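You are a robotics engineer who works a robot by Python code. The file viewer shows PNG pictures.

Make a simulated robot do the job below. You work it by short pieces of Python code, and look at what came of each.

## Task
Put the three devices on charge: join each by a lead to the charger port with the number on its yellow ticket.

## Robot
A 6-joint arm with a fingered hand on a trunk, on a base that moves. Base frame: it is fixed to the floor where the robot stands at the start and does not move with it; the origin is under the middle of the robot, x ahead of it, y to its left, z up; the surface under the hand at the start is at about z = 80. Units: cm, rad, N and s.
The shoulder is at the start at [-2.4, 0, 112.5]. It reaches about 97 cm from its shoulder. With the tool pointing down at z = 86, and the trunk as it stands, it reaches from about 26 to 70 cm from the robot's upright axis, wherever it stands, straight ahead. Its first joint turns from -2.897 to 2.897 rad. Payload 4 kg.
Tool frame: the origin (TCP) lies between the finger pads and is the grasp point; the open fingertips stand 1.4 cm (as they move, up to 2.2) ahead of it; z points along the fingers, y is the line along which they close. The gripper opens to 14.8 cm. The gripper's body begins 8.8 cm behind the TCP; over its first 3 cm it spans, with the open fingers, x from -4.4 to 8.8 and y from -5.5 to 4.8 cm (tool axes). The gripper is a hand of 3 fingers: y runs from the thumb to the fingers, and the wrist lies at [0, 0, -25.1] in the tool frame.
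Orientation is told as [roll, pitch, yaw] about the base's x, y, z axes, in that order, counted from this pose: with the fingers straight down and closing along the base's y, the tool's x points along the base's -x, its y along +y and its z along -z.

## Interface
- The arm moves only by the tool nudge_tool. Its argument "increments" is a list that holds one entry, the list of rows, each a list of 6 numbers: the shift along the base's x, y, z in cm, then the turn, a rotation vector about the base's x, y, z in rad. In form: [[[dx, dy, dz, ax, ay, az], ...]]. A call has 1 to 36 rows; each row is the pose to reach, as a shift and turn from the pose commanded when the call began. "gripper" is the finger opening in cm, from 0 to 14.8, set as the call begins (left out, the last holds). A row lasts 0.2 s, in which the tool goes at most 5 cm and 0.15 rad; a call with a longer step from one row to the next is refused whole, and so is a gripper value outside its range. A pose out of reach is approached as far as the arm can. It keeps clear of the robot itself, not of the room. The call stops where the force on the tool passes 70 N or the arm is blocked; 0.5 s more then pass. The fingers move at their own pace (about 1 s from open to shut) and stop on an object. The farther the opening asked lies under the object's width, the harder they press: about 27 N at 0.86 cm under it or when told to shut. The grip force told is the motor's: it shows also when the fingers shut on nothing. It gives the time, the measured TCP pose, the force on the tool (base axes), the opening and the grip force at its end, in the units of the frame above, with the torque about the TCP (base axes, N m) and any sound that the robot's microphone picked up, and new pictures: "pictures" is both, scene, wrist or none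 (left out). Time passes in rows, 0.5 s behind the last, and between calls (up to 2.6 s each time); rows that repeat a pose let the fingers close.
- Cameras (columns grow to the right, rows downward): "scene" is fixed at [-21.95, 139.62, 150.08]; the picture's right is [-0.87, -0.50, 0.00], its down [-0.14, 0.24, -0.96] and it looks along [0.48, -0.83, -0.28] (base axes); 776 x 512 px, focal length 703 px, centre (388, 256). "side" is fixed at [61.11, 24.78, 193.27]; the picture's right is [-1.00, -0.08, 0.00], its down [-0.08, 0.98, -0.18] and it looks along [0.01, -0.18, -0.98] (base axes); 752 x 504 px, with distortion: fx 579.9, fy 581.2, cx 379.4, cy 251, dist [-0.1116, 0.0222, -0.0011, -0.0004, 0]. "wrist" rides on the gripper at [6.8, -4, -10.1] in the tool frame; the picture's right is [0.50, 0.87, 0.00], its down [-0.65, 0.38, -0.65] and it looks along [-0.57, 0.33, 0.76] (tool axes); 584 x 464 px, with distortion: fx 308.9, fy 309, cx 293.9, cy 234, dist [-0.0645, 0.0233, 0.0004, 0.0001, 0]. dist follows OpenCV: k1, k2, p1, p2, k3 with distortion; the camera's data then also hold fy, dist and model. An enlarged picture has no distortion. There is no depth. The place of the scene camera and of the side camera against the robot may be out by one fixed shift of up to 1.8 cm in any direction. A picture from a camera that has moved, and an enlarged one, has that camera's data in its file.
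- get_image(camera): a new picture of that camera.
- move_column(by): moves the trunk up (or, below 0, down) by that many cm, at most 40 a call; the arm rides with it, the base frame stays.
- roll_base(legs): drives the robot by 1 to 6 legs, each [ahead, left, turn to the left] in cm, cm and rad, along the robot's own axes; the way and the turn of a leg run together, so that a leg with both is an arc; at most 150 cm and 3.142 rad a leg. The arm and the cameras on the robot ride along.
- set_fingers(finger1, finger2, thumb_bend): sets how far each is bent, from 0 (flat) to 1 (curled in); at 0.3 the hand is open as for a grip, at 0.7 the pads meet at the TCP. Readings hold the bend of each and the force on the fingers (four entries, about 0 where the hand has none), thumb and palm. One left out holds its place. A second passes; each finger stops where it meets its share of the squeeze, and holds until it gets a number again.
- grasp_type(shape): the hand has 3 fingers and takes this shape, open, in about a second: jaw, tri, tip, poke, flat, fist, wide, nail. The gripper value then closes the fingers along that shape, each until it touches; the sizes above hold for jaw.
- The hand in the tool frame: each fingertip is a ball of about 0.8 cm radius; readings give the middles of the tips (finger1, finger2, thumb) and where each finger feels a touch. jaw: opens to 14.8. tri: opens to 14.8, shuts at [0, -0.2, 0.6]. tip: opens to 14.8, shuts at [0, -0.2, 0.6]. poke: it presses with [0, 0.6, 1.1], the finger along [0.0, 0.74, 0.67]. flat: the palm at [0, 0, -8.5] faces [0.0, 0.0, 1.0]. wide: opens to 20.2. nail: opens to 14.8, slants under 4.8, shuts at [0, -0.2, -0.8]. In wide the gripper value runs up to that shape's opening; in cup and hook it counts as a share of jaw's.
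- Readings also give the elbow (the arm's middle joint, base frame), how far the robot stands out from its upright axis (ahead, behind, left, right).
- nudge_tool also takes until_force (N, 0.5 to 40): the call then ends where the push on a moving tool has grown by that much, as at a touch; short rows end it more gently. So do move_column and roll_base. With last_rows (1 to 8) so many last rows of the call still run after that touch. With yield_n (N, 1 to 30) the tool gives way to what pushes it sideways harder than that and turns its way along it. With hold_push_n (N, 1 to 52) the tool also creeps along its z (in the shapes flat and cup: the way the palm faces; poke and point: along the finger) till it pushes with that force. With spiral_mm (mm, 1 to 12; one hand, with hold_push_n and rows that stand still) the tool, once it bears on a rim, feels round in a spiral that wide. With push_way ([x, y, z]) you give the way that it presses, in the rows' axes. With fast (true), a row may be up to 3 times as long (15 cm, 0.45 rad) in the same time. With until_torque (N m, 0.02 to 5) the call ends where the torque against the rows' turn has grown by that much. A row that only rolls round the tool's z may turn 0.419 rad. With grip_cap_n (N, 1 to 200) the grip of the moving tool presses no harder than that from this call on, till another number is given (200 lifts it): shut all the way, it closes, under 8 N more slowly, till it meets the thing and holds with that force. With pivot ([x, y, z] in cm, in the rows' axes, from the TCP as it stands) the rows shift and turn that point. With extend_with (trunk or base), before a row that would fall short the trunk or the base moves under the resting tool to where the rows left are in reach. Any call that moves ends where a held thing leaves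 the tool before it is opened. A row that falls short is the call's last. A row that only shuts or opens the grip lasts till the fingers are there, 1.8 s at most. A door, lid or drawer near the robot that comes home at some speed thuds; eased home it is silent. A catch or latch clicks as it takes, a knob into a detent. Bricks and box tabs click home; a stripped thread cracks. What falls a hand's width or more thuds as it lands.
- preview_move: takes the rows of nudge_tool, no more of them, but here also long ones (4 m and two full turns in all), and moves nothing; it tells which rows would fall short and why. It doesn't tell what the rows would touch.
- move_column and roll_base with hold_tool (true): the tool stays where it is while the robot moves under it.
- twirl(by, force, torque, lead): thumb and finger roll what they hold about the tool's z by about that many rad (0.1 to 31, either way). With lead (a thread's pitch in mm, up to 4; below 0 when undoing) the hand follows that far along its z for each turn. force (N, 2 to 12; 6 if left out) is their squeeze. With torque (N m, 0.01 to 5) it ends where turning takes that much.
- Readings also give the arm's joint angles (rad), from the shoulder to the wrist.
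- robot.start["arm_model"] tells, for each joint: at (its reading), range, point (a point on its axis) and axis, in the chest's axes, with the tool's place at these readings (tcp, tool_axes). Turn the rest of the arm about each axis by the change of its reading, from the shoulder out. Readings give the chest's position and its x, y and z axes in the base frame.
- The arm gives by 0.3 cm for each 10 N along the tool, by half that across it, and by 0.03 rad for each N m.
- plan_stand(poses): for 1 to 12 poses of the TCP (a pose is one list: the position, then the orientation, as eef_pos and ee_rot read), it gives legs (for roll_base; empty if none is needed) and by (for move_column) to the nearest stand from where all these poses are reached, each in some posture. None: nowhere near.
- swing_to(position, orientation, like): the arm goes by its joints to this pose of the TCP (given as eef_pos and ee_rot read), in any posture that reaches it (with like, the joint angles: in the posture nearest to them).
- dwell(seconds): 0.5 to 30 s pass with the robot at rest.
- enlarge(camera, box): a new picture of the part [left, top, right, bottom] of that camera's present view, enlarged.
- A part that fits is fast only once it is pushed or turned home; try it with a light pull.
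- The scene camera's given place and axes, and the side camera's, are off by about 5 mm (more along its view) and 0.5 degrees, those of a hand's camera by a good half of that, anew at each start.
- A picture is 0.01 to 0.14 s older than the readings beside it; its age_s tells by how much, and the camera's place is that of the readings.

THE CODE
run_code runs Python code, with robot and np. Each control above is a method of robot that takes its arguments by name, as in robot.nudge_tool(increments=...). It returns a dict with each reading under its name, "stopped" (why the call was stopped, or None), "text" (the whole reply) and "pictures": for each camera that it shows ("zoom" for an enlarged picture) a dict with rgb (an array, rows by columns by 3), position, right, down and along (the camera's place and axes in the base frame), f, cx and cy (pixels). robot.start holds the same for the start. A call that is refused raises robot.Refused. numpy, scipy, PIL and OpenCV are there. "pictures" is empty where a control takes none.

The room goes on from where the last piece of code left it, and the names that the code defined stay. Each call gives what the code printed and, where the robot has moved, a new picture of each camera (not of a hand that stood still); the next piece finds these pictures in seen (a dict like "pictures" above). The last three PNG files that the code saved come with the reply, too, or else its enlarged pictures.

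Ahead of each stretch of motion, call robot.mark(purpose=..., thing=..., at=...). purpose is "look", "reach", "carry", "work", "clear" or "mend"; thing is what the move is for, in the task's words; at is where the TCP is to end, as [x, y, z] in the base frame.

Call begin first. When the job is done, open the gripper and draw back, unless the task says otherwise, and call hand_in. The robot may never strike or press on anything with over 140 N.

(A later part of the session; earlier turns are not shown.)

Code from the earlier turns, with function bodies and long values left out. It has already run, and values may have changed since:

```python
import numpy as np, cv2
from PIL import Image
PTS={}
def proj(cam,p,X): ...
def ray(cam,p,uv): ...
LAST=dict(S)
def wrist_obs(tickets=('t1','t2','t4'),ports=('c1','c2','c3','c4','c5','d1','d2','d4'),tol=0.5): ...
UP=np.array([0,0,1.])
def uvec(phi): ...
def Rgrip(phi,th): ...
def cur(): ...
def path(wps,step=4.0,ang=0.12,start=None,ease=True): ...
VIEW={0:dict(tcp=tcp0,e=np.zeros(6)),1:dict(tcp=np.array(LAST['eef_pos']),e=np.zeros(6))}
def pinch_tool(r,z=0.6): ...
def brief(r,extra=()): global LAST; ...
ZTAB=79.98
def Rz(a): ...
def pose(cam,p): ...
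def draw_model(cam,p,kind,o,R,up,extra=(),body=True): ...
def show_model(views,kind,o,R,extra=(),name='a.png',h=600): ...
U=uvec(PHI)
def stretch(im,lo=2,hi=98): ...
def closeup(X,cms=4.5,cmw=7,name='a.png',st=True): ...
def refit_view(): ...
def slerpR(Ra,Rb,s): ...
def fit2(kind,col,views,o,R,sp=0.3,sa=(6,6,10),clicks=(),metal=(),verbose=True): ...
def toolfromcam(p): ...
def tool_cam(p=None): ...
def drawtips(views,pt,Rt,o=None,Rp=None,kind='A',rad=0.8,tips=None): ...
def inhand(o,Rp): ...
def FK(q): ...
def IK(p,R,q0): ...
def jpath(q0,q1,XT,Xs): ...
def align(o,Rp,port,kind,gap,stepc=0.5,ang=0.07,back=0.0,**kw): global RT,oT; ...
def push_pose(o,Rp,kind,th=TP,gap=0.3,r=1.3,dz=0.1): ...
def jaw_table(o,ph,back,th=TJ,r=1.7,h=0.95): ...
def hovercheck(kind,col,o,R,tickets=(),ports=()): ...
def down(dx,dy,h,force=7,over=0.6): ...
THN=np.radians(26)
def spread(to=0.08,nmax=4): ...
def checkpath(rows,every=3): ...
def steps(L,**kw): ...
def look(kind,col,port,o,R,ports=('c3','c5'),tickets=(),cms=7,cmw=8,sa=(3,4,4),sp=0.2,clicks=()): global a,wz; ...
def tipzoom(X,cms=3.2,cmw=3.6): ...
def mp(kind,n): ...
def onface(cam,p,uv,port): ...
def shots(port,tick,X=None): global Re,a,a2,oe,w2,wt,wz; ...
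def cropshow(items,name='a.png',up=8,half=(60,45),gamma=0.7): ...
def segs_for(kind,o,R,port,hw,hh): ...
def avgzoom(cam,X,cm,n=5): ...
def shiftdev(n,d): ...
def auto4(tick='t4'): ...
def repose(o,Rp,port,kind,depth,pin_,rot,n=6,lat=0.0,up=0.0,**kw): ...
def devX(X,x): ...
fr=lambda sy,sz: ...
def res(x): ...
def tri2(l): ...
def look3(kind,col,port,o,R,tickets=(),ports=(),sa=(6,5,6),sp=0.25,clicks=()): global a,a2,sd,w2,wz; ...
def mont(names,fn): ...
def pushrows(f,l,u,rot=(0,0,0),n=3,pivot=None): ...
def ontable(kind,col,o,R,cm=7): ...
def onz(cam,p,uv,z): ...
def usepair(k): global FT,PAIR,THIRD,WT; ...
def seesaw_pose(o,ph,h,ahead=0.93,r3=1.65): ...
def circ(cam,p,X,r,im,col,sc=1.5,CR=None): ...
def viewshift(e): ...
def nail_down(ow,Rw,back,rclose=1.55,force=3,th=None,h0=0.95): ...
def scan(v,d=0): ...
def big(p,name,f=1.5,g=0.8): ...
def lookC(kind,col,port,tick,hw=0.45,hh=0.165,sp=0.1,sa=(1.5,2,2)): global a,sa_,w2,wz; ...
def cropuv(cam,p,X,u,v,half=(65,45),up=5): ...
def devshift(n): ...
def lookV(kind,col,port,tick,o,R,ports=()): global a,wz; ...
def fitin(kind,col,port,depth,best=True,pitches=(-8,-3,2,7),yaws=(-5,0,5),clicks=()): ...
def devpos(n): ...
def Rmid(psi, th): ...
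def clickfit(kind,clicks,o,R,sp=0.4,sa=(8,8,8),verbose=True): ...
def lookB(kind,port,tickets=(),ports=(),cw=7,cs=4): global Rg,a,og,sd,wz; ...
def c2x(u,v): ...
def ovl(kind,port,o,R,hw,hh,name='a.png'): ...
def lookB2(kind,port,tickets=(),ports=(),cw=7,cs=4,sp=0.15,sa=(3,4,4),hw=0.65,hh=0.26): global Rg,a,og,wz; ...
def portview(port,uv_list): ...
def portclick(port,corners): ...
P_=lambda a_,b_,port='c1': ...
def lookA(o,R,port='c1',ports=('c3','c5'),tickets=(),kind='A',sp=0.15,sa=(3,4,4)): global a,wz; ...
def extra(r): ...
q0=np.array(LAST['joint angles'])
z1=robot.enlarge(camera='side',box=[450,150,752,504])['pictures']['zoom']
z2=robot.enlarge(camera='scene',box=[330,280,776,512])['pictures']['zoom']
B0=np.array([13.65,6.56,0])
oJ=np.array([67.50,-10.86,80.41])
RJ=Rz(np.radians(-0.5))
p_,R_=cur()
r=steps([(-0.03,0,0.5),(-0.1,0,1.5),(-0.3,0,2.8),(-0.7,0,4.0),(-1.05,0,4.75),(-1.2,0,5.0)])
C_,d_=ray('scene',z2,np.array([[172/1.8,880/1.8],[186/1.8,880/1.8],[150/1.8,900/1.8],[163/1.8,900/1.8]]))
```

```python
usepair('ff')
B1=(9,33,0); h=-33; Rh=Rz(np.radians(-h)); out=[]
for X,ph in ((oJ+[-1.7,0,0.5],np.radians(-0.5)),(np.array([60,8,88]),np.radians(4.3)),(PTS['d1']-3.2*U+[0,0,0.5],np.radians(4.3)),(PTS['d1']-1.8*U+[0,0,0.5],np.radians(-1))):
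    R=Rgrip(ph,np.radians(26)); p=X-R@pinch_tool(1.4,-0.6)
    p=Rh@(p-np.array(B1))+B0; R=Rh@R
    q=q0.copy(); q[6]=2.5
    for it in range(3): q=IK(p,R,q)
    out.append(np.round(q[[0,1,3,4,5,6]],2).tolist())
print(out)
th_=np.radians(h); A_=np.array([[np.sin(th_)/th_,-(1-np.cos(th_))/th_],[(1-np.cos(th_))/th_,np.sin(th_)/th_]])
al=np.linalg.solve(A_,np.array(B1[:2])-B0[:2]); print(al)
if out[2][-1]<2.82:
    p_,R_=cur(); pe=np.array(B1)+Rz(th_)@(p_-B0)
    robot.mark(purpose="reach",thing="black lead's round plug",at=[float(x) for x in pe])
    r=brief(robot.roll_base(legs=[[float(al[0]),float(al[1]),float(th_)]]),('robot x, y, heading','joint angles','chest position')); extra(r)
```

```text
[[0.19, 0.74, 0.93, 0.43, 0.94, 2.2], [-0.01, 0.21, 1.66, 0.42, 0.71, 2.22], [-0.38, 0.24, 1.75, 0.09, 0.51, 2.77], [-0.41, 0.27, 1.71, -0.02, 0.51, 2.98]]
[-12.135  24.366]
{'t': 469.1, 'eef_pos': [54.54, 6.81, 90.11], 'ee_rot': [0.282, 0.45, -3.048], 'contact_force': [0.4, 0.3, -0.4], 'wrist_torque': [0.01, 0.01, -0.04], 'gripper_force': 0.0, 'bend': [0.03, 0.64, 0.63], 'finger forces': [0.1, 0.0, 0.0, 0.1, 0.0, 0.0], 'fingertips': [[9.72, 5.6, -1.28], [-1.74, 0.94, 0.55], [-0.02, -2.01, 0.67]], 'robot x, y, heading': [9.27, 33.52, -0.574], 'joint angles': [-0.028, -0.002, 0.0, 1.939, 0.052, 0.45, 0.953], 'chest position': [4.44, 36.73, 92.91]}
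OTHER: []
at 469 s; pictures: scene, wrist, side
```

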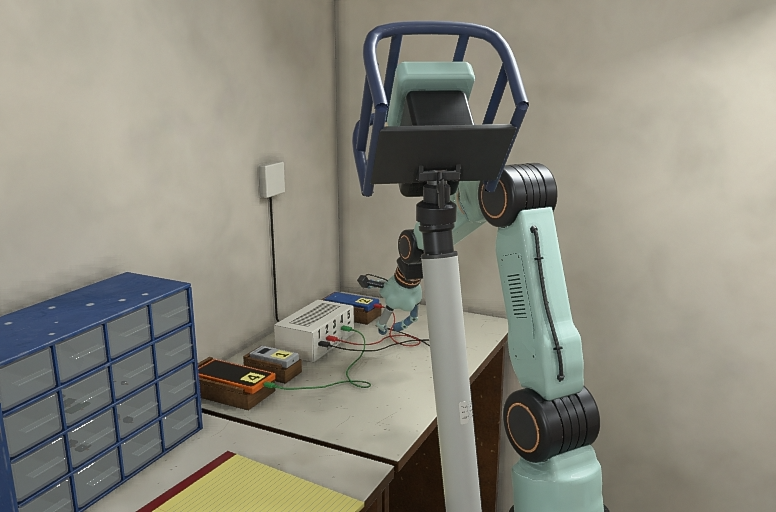

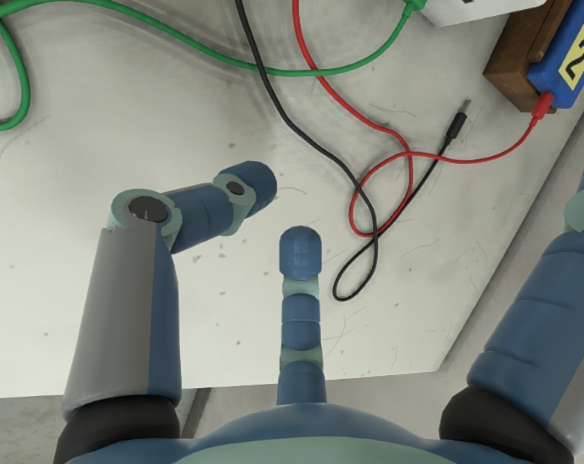

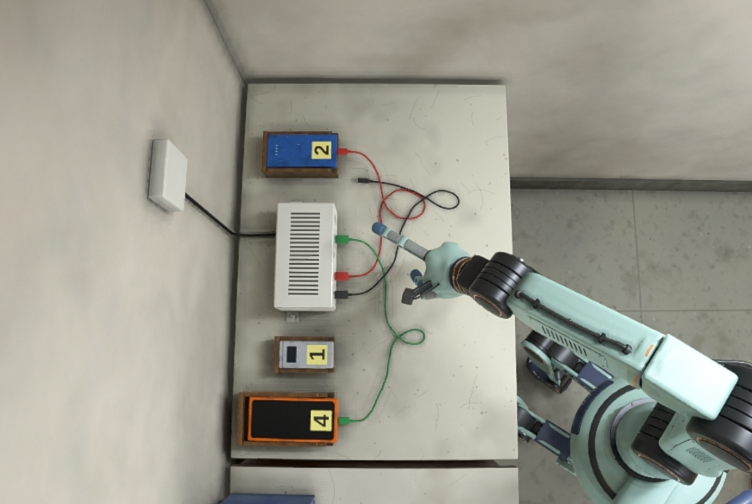

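```python
a,wz=closeup(oJ+[-1.5,0,0.5],cms=9,cmw=12)
wrist_obs(('t2',),('c5',)); refit_view()
ow,Rw=fit2('J','black',[('wrist',wz)],oJ,RJ,sp=np.array([0.3,0.3,0.01]),sa=(0.3,0.3,3)); print((ow-oJ))
show_model([('wrist',wz)],'J',ow,Rw,h=900)
s16=avgzoom('side',np.array([65.0,-11.5,81.5]),14,n=2)
def redm(im): im=im.astype(int); return (im[...,0]>1.7*im[...,1])&(im[...,0]>1.7*im[...,2])&(im[...,0]>70)
ms=redm(s16['rgb']); mw=cv2.distanceTransform(redm(wz['rgb']).astype(np.uint8),cv2.DIST_L2,3)
REDC=[]
for v in range(60,400,25):
    us=np.where(ms[v])[0]
    if len(us)==0: continue
    g=np.split(us,np.where(np.diff(us)>1)[0]+1)[0]; u=g.mean(); best=[]
    for z in np.arange(80.1,84.6,0.05):
        X=onz('side',s16,(u,v),z); q=proj('wrist',wz,X)[0].round().astype(int)
        if 0<=q[0]<mw.shape[1] and 0<=q[1]<mw.shape[0]: best.append((mw[q[1],q[0]],z))
    if best and max(best)[0]>0: X=onz('side',s16,(u,v),max(best)[1]); REDC.append(X); print(np.round(X-[oJ[0],oJ[1],ZTAB],2))
```

```text
[('t2', 'no')]
no points in this view
plug o [ 67.398 -10.631  80.409] rpy [ 0.   0.  -0.8] sd [0.02 0.01 0.01] [0.3 0.3 0.8] n,rms [(108, 0.01)] clk []
[-0.102  0.229 -0.001]
[-1.9  -3.65  3.57]
[-2.35 -3.24  3.47]
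[-2.72 -2.82  3.37]
[-3.07 -2.41  3.22]
[-3.37 -1.97  3.17]
[-3.66 -1.56  3.02]
[-3.91 -1.13  2.92]
[-4.15 -0.63  3.02]
[-4.3  -0.98  0.42]
[-4.5  -0.26  1.22]
[-4.67  0.33  1.57]
[-4.8   0.86  1.77]
[-4.91  1.3   1.62]
[-5.02  1.74  1.52]
at 469 s; pictures: s.png, w.png, a.png
```

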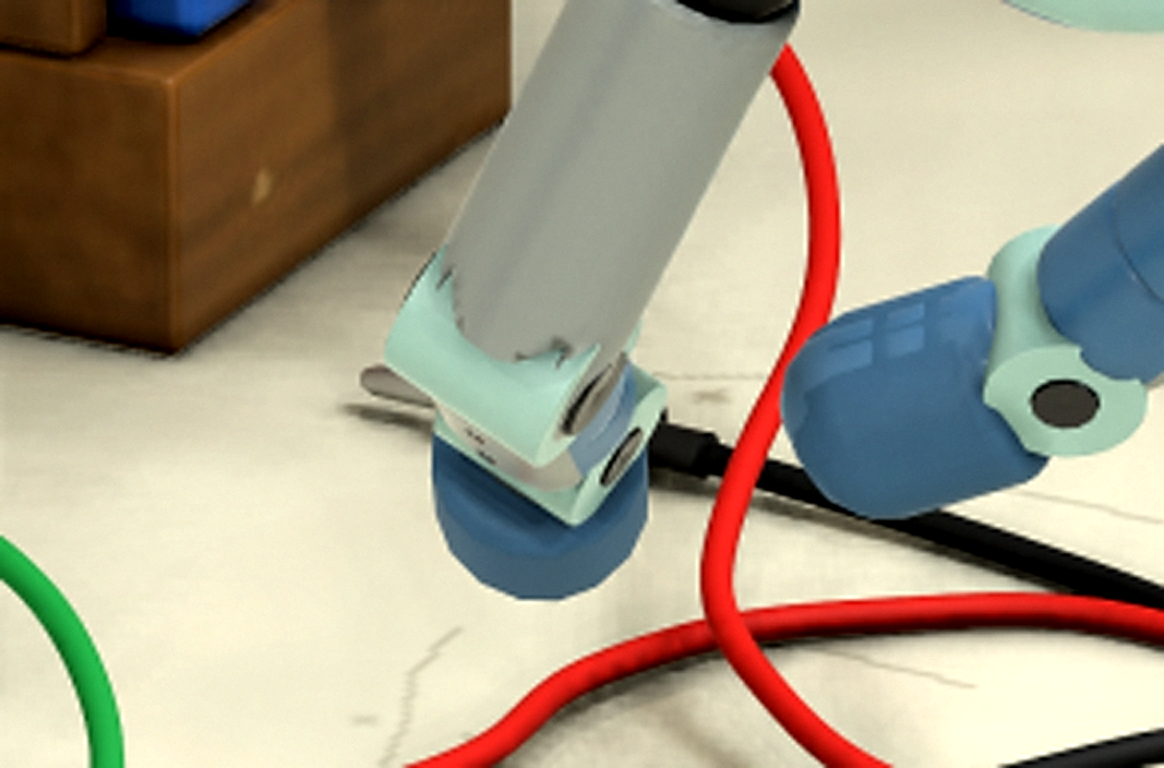

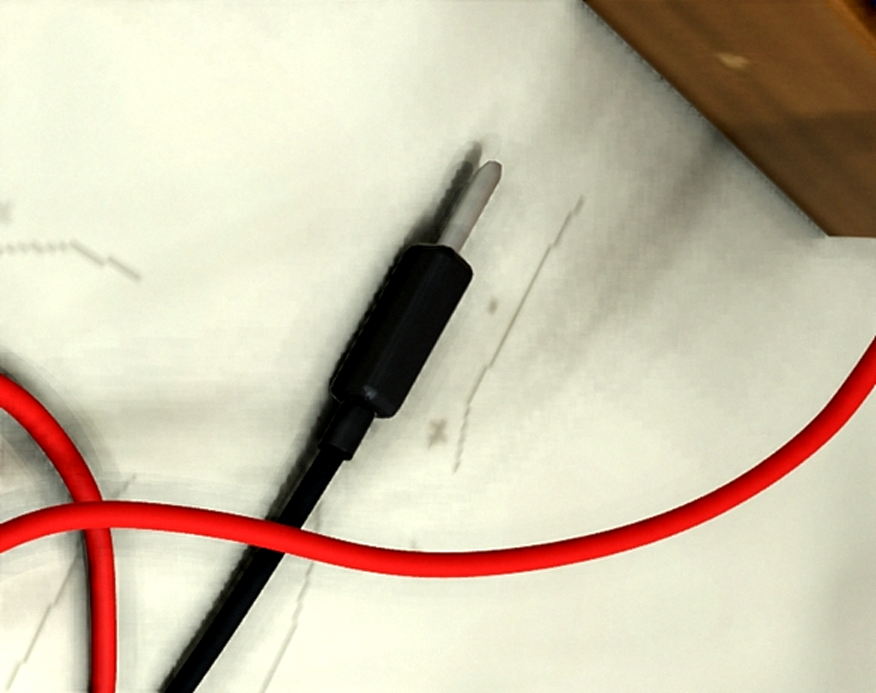

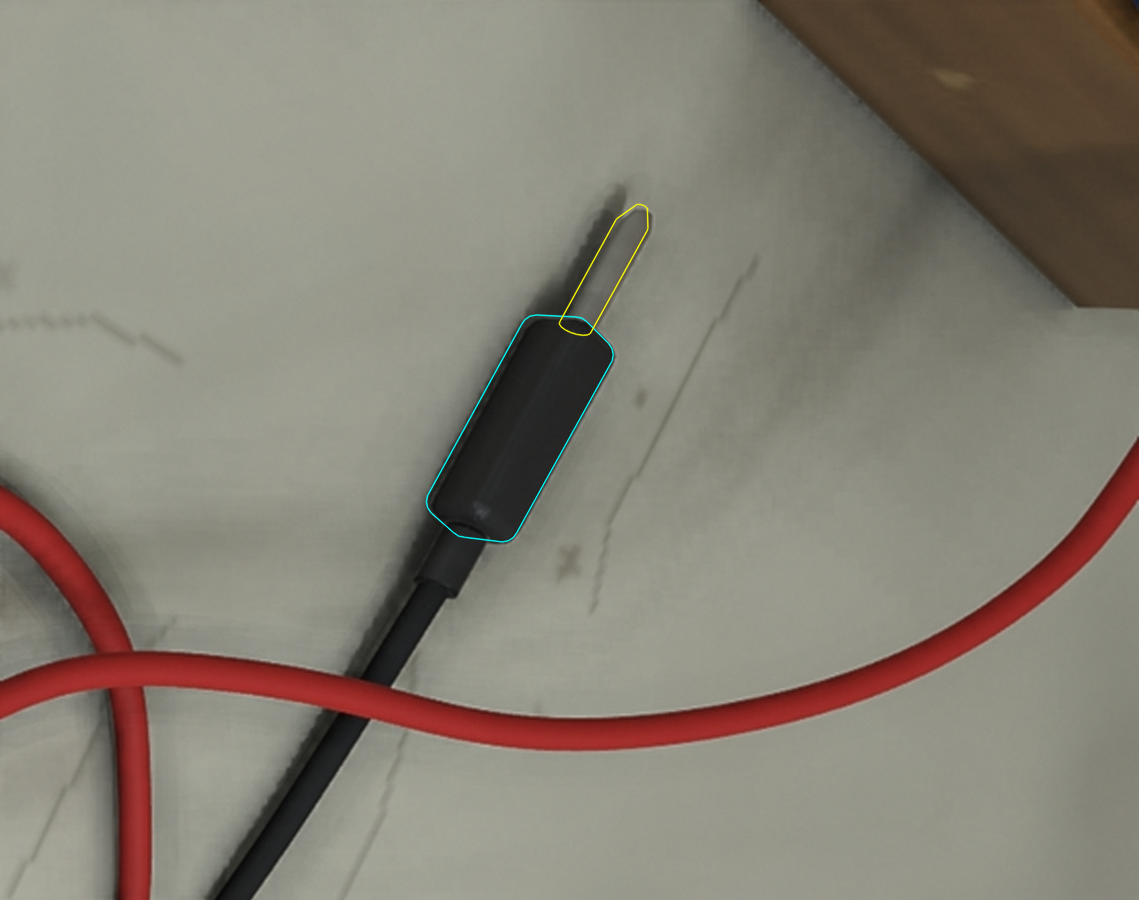

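```python
usepair('ff')
ph=np.radians(-0.5); Rg=Rgrip(ph,THN)
t=oJ-2.1*uvec(ph); t[2]=ZTAB+0.95
pg=t-Rg@pinch_tool(2.0,-0.8)
phov=pg+[0.8,0.05,3.6]
p_,R_=cur()
rows=path([(np.array([61.0,-4.5,87.8]),slerpR(R_,Rg,0.7)),(phov+[-0.5,0.5,1.0],Rg),(phov,Rg)],step=2.2,ang=0.11,start=(p_,R_)); print(len(rows),phov)
if checkpath(rows):
    robot.mark(purpose="reach",thing="black lead's round plug",at=[float(v) for v in pg])
    r=brief(robot.nudge_tool(increments=[rows],gripper=2.4),('shape','joint angles','gripper_width')); extra(r)
    a,wz=closeup(oJ+[-1.0,0,1.5],cms=11,cmw=11)
```

```text
19 [ 67.45  -10.803  84.249]
wrist [[0.07, 0.46, 0.98], [0.15, 0.55, 1.15], [0.23, 0.65, 1.37], [0.29, 0.75, 1.6], [0.35, 0.86, 1.86], [0.39, 0.97, 2.15], [0.4, 1.04, 2.26]] min|q5| 0.46263169828646067 max dq 0.1016102463065236
every row is in reach
fingertips at the last pose, as now bent (base frame): [[61.7, -20.5, 82.8], [66.8, -9.1, 83.3], [69.6, -10.9, 84.5]]
{'t': 473.5, 'eef_pos': [67.4, -10.74, 84.04], 'ee_rot': [-0.459, -0.003, 1.56], 'contact_force': [0.1, -0.4, 0.2], 'wrist_torque': [0.02, 0.01, 0.03], 'gripper_force': 0.0, 'bend': [0.69, 0.69, 0.57], 'finger forces': [0.0, 0.0, 0.0, 0.0, 0.0, 0.1], 'fingertips': [[1.82, 1.03, -0.87], [-1.68, 1.01, -0.76], [0.01, -1.98, -0.79]], 'shape': 'nail', 'joint angles': [0.187, 0.738, 0.0, 0.834, 0.407, 1.033, 2.244], 'gripper_width': 2.36}
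OTHER: []
at 473 s; pictures: scene, wrist, side, s.png, w.png
```

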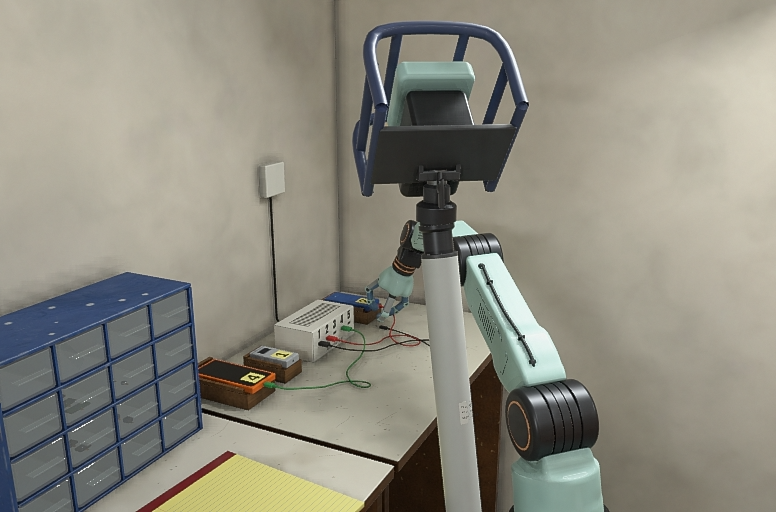

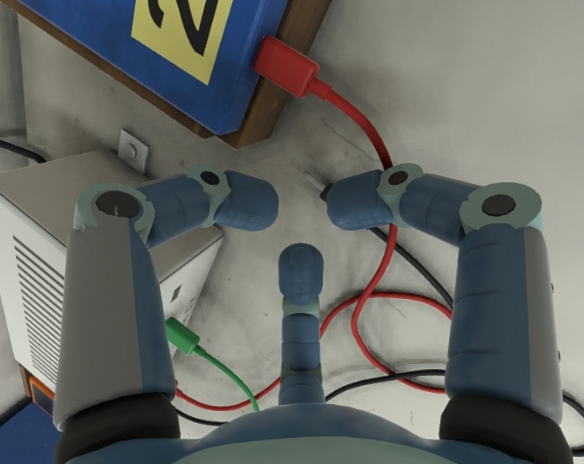

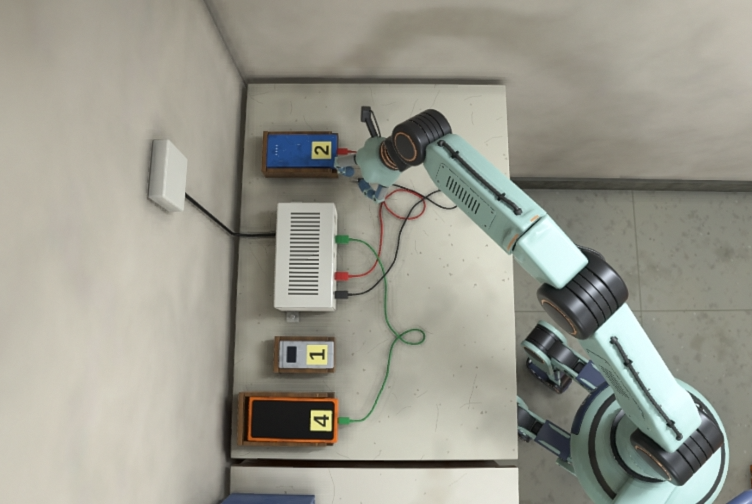

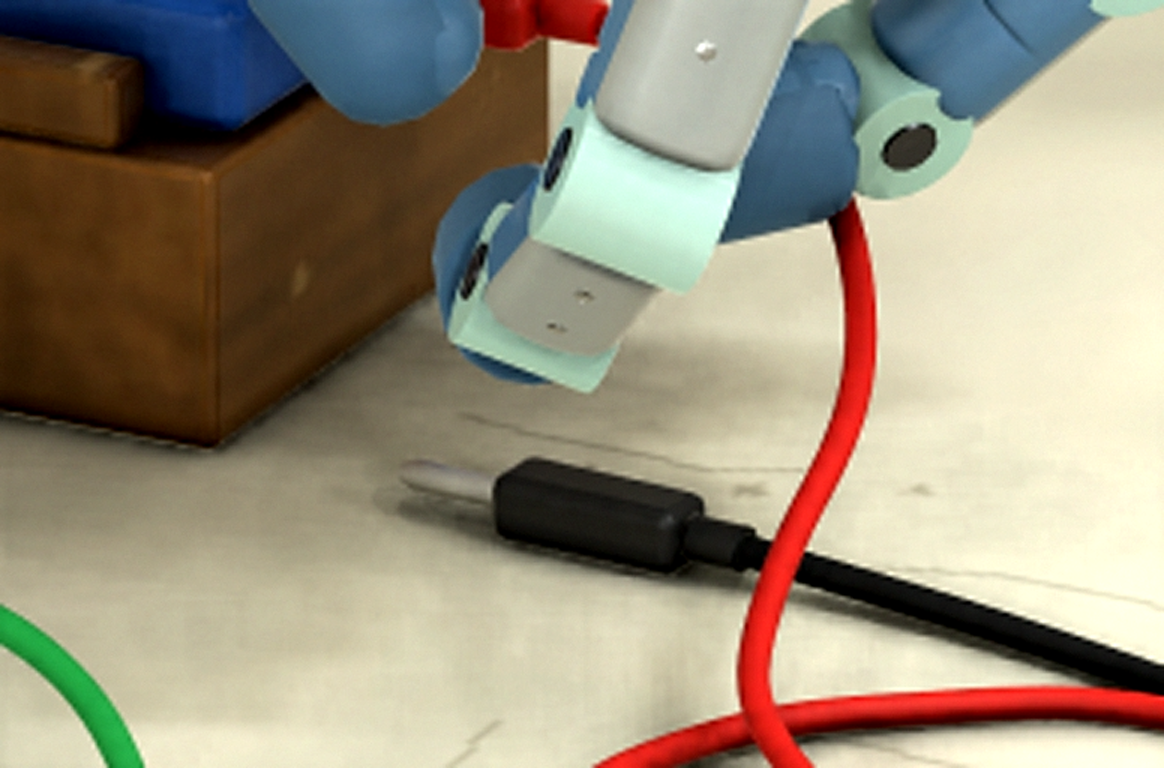

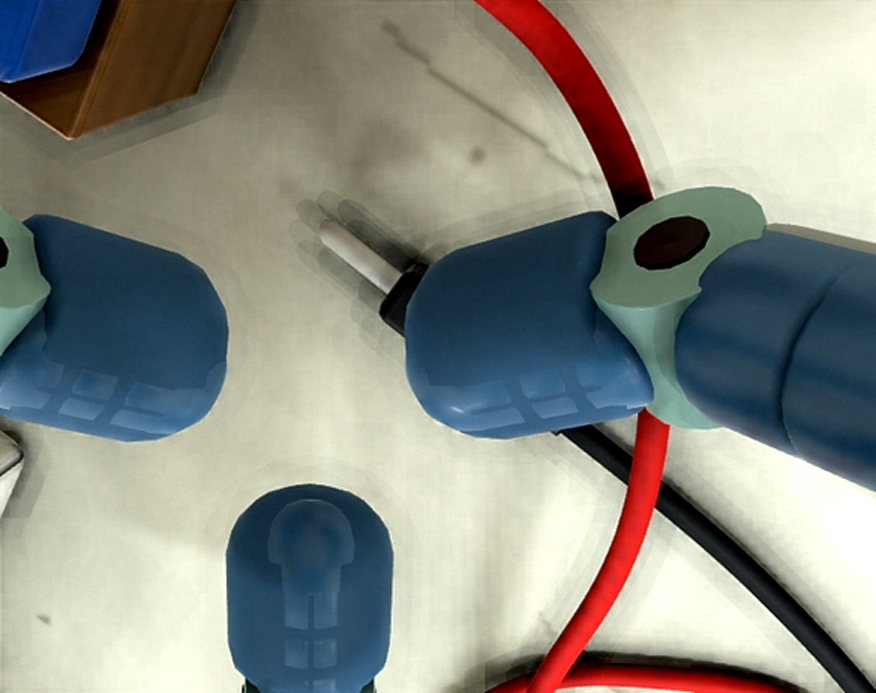

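```python
wz=avgzoom('wrist',oJ+[0.2,0,0],5,n=2); a=avgzoom('scene',oJ+[-0.6,0,0],5,n=3)
show_model([('scene',a),('wrist',wz)],'J',oJ,RJ,h=700)
print(proj('wrist',wz,oJ+RJ@[1.4,0,0]), wz['rgb'].shape)
big(wz,'w.png',2,0.7)
p_,R_=tool_cam(); print(p_, cur()[0]); inhand(oJ,RJ)
```

```text
[[183.532 147.425]] (462, 584, 3)
[ 67.313 -10.718  84.004] [ 67.4  -10.74  84.04]
tips [[-1.5, -1.68, 3.91], [-1.43, 1.82, 3.83], [1.24, 0.12, 5.18]]
hand rel [  0.2 -26.3  -0.2]
at 473 s; pictures: a.png, w.png
```

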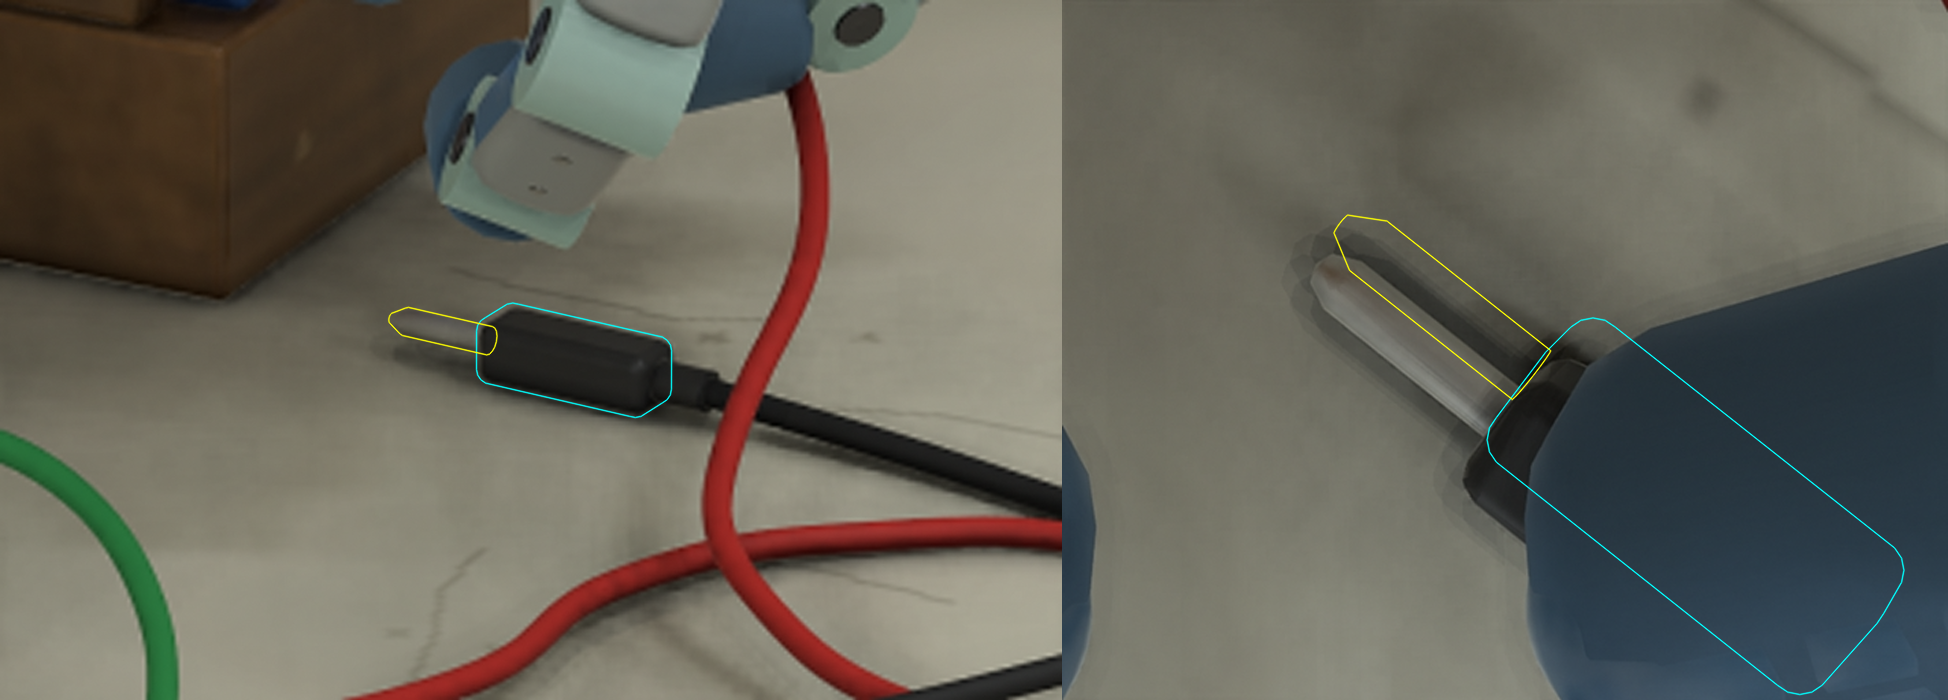

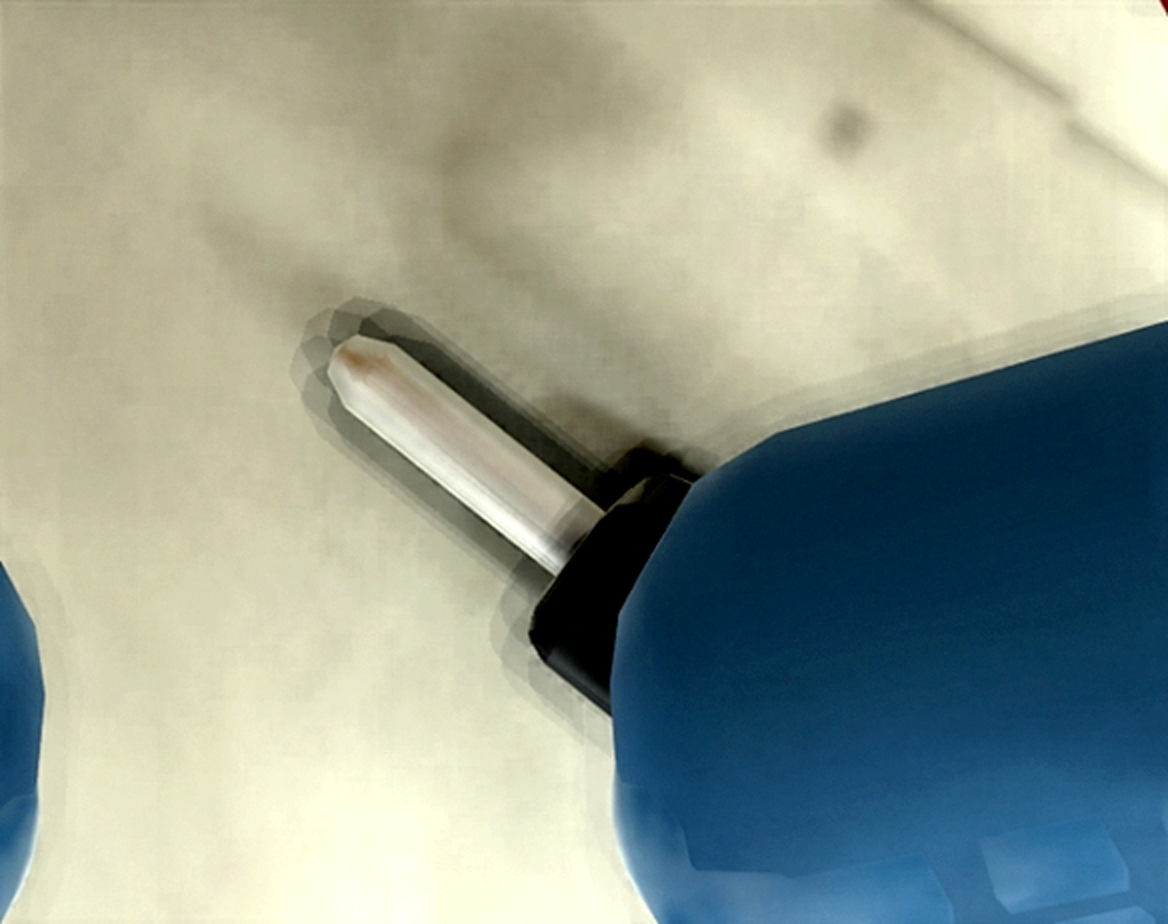

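```python
Xt=onz('wrist',wz,(343/2-0.25,353/2-0.25),80.41); Xm=onz('wrist',wz,(560/2-0.25,526/2-0.25),80.41)
print(Xt,Xm,np.degrees(np.arctan2(*(Xt-Xm)[[1,0]])))
ow=Xt-1.4*uvec(ph); ow[1]-=0.02; Rw=RJ; print(ow-oJ)
p_,R_=tool_cam(); tips=np.array(LAST['fingertips'])[PAIR]; mid=tips.mean(0); r0=np.linalg.norm(tips[:,:2],axis=1).mean()
Rg=Rgrip(ph,THN); t=ow-(1.8+0.5*(r0-1.35)*np.cos(THN))*uvec(ph); t[2]=ZTAB+0.95
pg=t-Rg@mid; print(pg-p_)
rows=path([(pg+[0.65,0,2.1],Rg),(pg+[0.12,0,1.05],Rg),(pg+[0,0,0.45],Rg)],step=0.45,ang=0.05,start=(p_,R_),ease=False)
last=np.array(rows[-1]); rows+=[[float(v) for v in last-[0,0,0.14*i,0,0,0]] for i in range(1,8)]
r=brief(robot.nudge_tool(increments=[rows],until_force=3)); extra(r)
a,wz=closeup(oJ+[-1.2,0,0.6],cms=8,cmw=9); inhand(ow,Rw)
```

```text
[ 68.851 -10.586  80.41 ] [ 67.625 -10.572  80.41 ] -0.6562280908643838
[-0.049  0.266  0.   ]
[-0.69   0.201 -3.359]
{'t': 476.9, 'eef_pos': [66.75, -10.69, 80.65], 'ee_rot': [-0.452, 0.001, 1.56], 'contact_force': [0.9, 0.0, 1.1], 'wrist_torque': [-0.06, 0.05, 0.02], 'gripper_force': 0.1, 'bend': [0.69, 0.69, 0.57], 'finger forces': [0.0, 0.0, 0.0, 0.1, 0.0, 0.1], 'fingertips': [[1.74, 1.01, -0.73], [-1.68, 1.01, -0.76], [0.01, -1.98, -0.79]], 'stopped': "stopped in row 14: the force on the tool changed by as much as was asked; the commanded pose now lies on the row's line, as far along as the tool got"}
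OTHER: [('stopped in row 14', "the force on the tool changed by as much as was asked; the commanded pose now lies on the row's line, as far along as the tool got")]
tips [[-2.06, -1.82, 0.45], [-2.06, 1.6, 0.47], [0.61, -0.1, 1.81]]
hand rel [ -0.1 -25.9  -0.1]
at 477 s; pictures: scene, wrist, side, s.png, w.png
```

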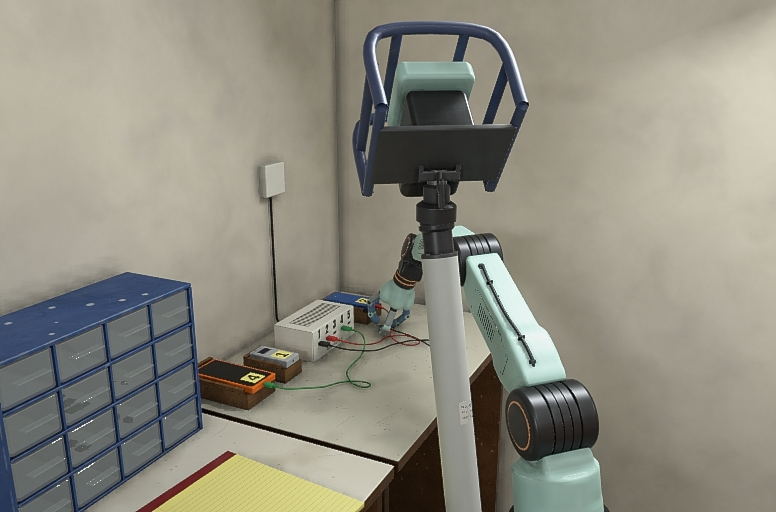

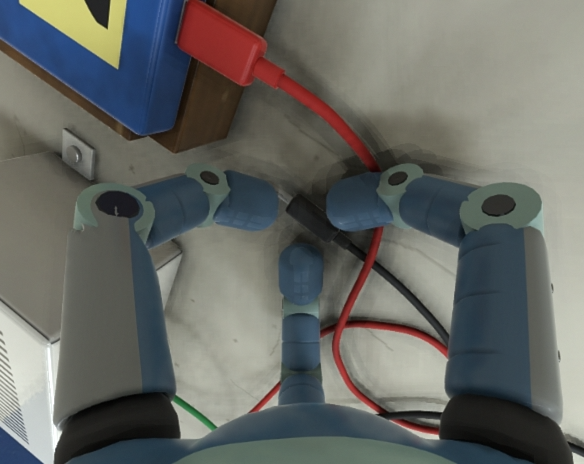

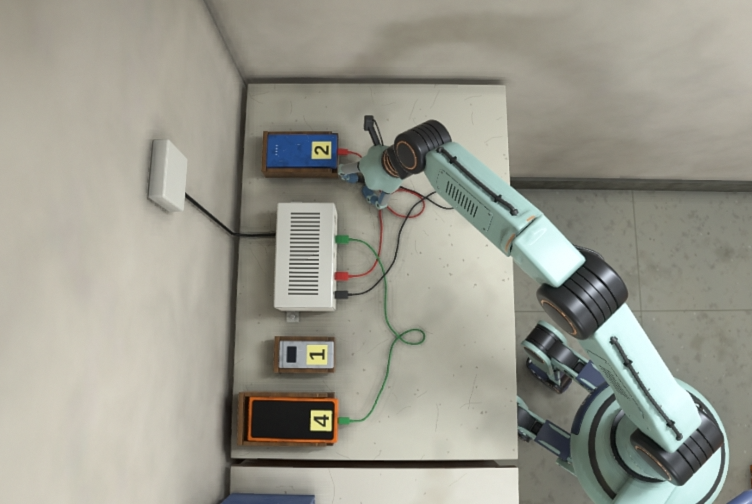

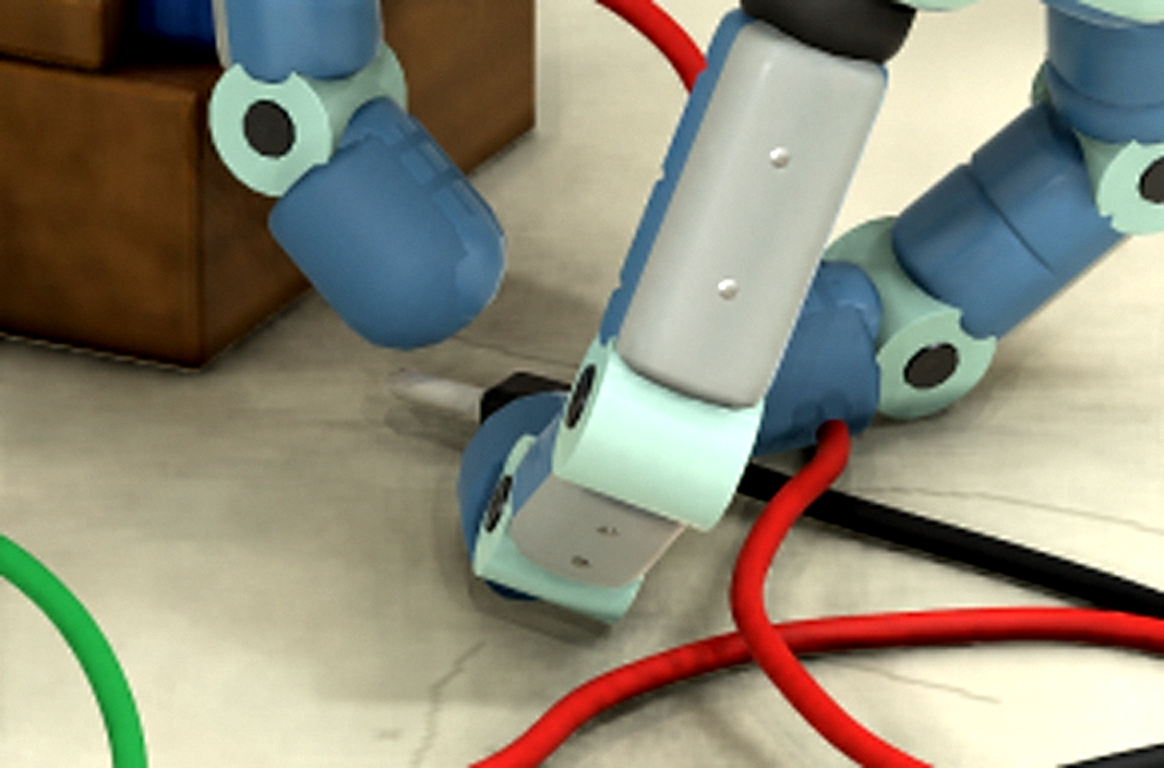

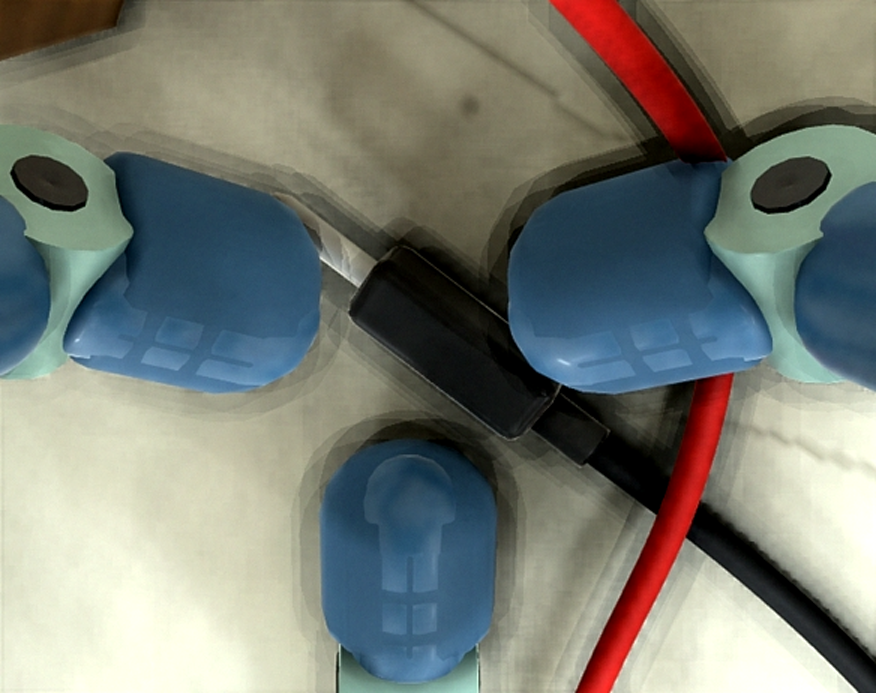

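```python
a=avgzoom('scene',oJ+[-1.0,0,0.8],6,n=4); wz=avgzoom('wrist',oJ+[-1.2,0,0.3],7,n=2)
p_,R_=tool_cam(); T=p_+np.array(LAST['fingertips'])@R_.T
def circ(cam,p,X,r=0.8):
    C,R=pose(cam,p); d=X-C; d/=np.linalg.norm(d); e1=np.cross(d,UP); e1/=np.linalg.norm(e1); e2=np.cross(d,e1)
    return np.array([X+r*(np.cos(t)*e1+np.sin(t)*e2) for t in np.linspace(0,2*np.pi,40)])
def tipsovl(o,R,name='a.png',f=1.7):
    p_,R_=tool_cam(); T=p_+np.array(LAST['fingertips'])@R_.T; ims=[]
    for cam,p in (('scene',a),('wrist',wz)):
        ff=f*512/p['rgb'].shape[0]
        im=draw_model(cam,dict(p,rgb=stretch((np.clip(p['rgb']/255.,0,1)**0.7*255).astype(np.uint8))),'J',o,R,ff)
        for X in T:
            q=(proj(cam,p,circ(cam,p,X))+0.5)*ff-0.5; cv2.polylines(im,[np.round(q*16).astype(np.int32)],False,(255,0,255),1,cv2.LINE_AA,4)
        ims.append(im[:int(512*f)-2])
    Image.fromarray(np.hstack([ims[0][:,150:-150],ims[1]])).save(name)
ow2,Rw2=fit2('J','black',[('wrist',wz)],ow,Rw,sp=np.array([0.2,0.2,0.01]),sa=(0.3,0.3,2)); inhand(ow2,Rw2)
tipsovl(ow2,Rw2); big(a,'s.png',1.7,0.7); print(T-[0,0,ZTAB])
```

```text
plug o [ 67.491 -10.829  80.409] rpy [-0.   0.  -3.7] sd [0.02 0.01 0.01] [0.3 0.3 0.7] n,rms [(104, 0.025)] clk []
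tips [[-2.01, -1.7, 0.45], [-2.2, 1.71, 0.47], [0.56, 0.17, 1.81]]
hand rel [ -0.1 -25.9   3.1]
[[ 65.38  -12.396   0.878]
 [ 65.404  -8.976   0.901]
 [ 68.062 -10.694   2.236]]
at 477 s; pictures: s.png
```

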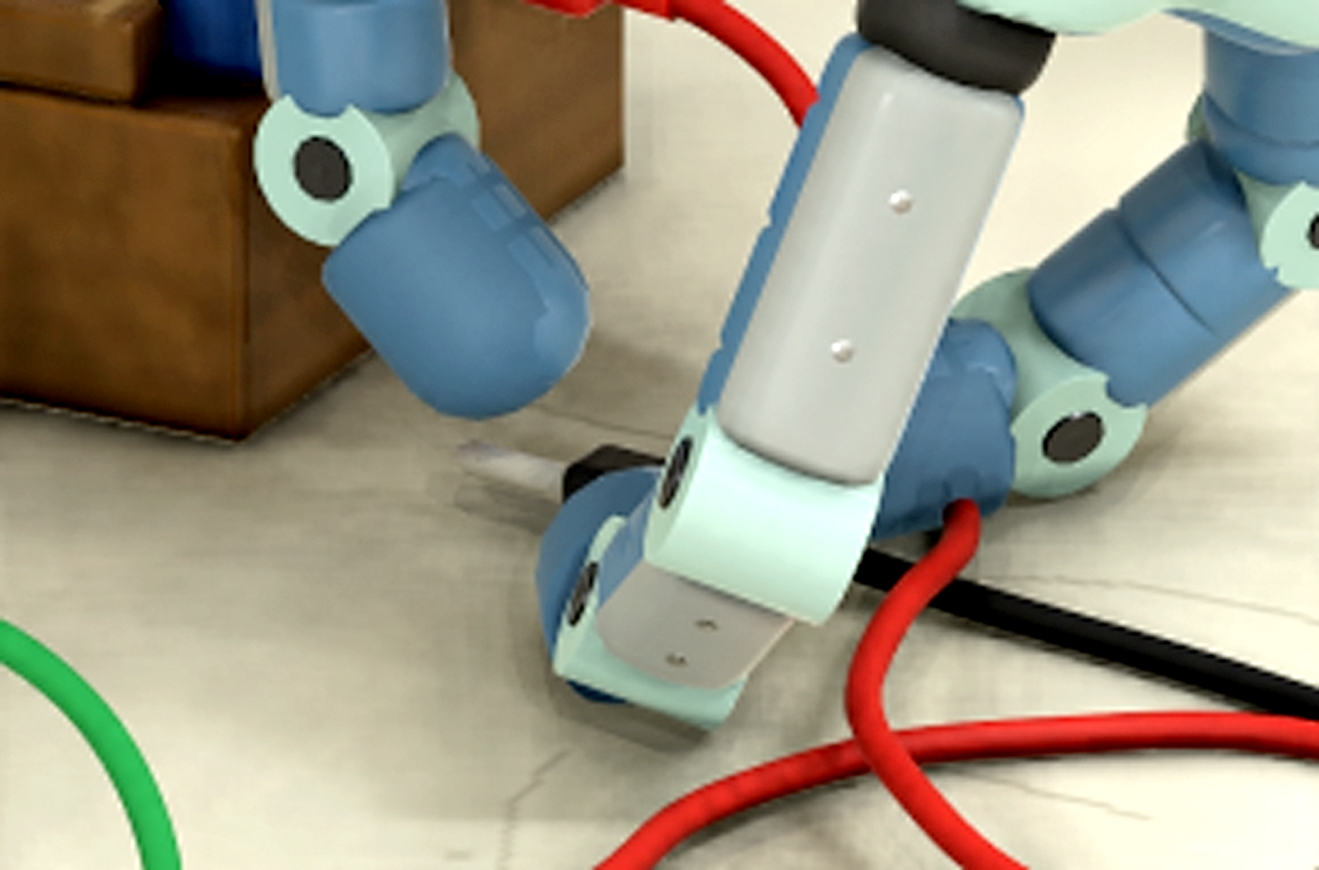

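View /workdir/runs/start0/a.png

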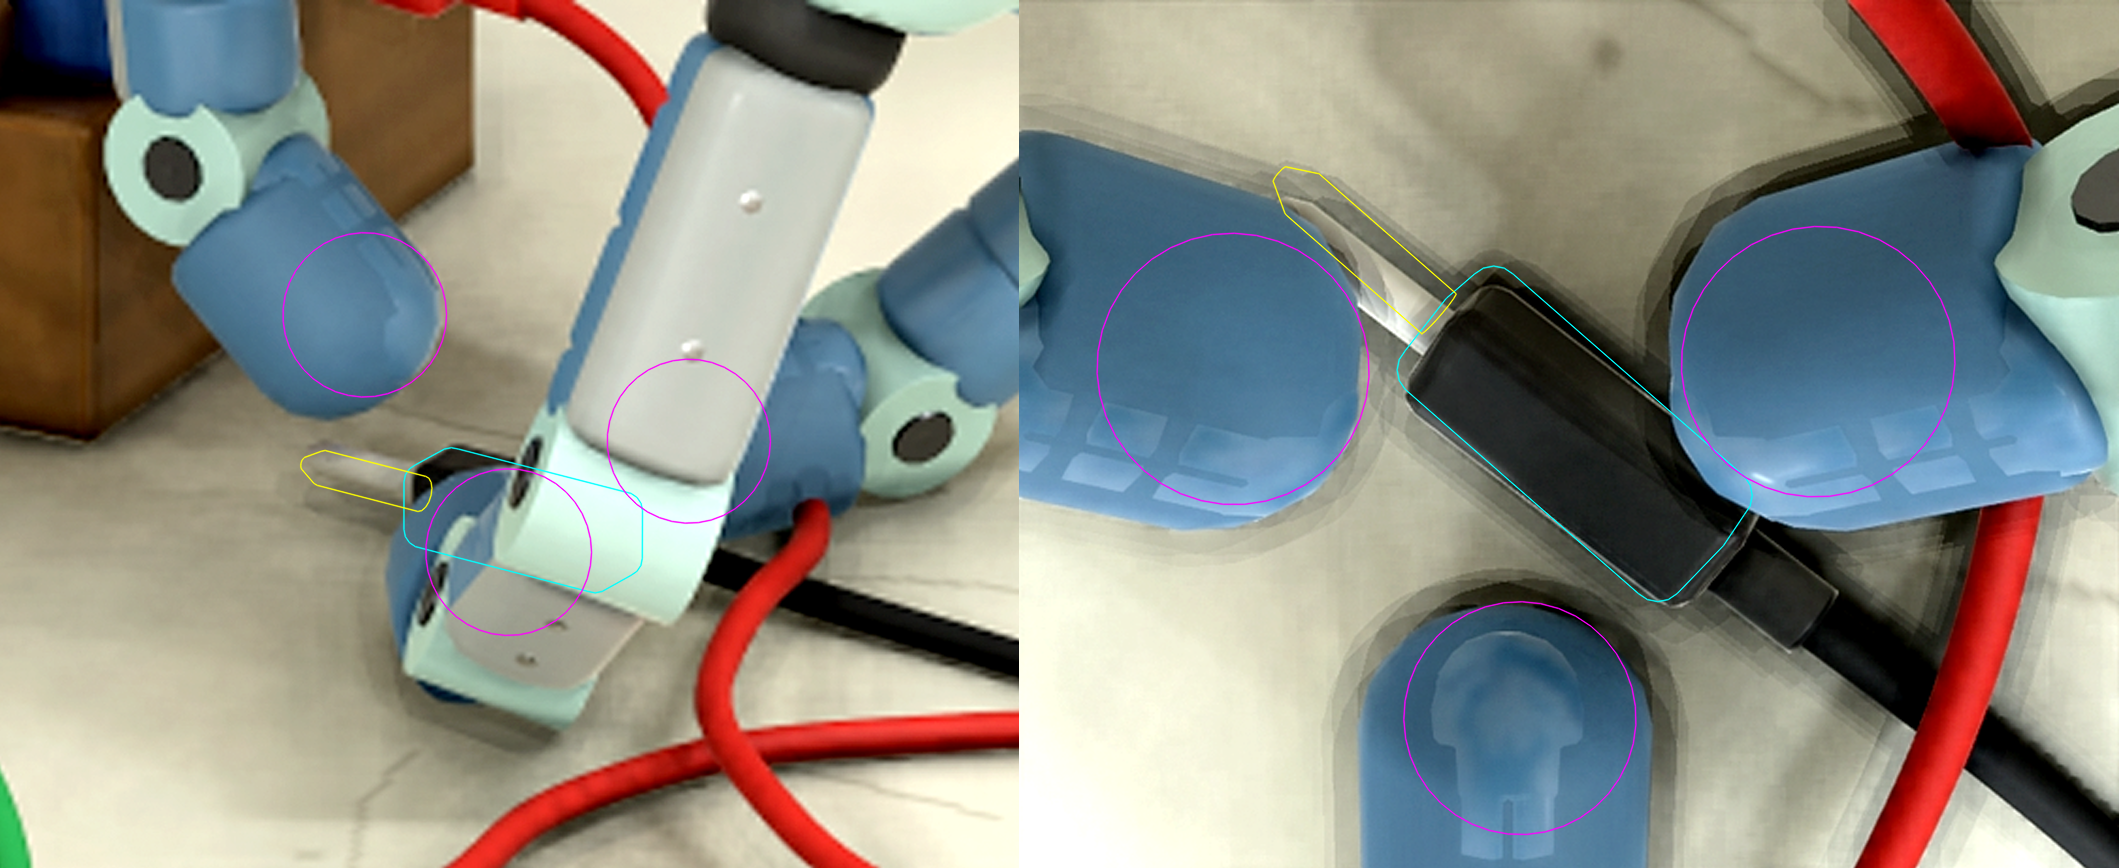

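```python
r=brief(robot.nudge_tool(increments=[[[0,0,0,0,0,0]]*2],gripper=0,grip_cap_n=7,hold_push_n=5,push_way=[0,0,-1]),('gripper_width',)); extra(r)
robot.get_image(camera='wrist')
a=avgzoom('scene',oJ+[-1.0,0,0.8],6,n=3); wz=avgzoom('wrist',oJ+[-1.0,0,0.3],7,n=2)
inhand(ow,Rw); big(a,'s.png',1.5,0.7); big(wz,'w.png',2,0.7)
```

```text
{'t': 478.6, 'eef_pos': [66.75, -10.63, 80.77], 'ee_rot': [-0.454, 0.001, 1.56], 'contact_force': [-0.8, 0.4, 4.2], 'mean force': [0.8, 0.19, 6.47], 'wrist_torque': [0.01, 0.02, -0.01], 'gripper_force': 7.1, 'bend': [0.72, 0.73, 0.83], 'finger forces': [6.7, 7.6, 0.0, 0.0, 7.1, 0.1], 'fingertips': [[1.22, 0.54, -0.79], [-1.12, 0.54, -0.7], [0.06, -0.29, -0.93]], 'touch': [[0.52, 0.58, -0.13], [-0.41, 0.53, -0.2], [-0.07, 0.24, -0.45]], 'gripper_width': 0.0}
OTHER: []
tips [[-1.64, -1.24, 0.85], [-1.59, 1.1, 0.76], [-0.95, -0.08, 1.34]]
touch [[-1.38, -0.54, 0.24], [-1.37, 0.39, 0.32], [-1.22, 0.05, 0.67]]
hand rel [ -0.1 -26.   -0.1]
at 479 s; pictures: scene, wrist, side, s.png, w.png
```

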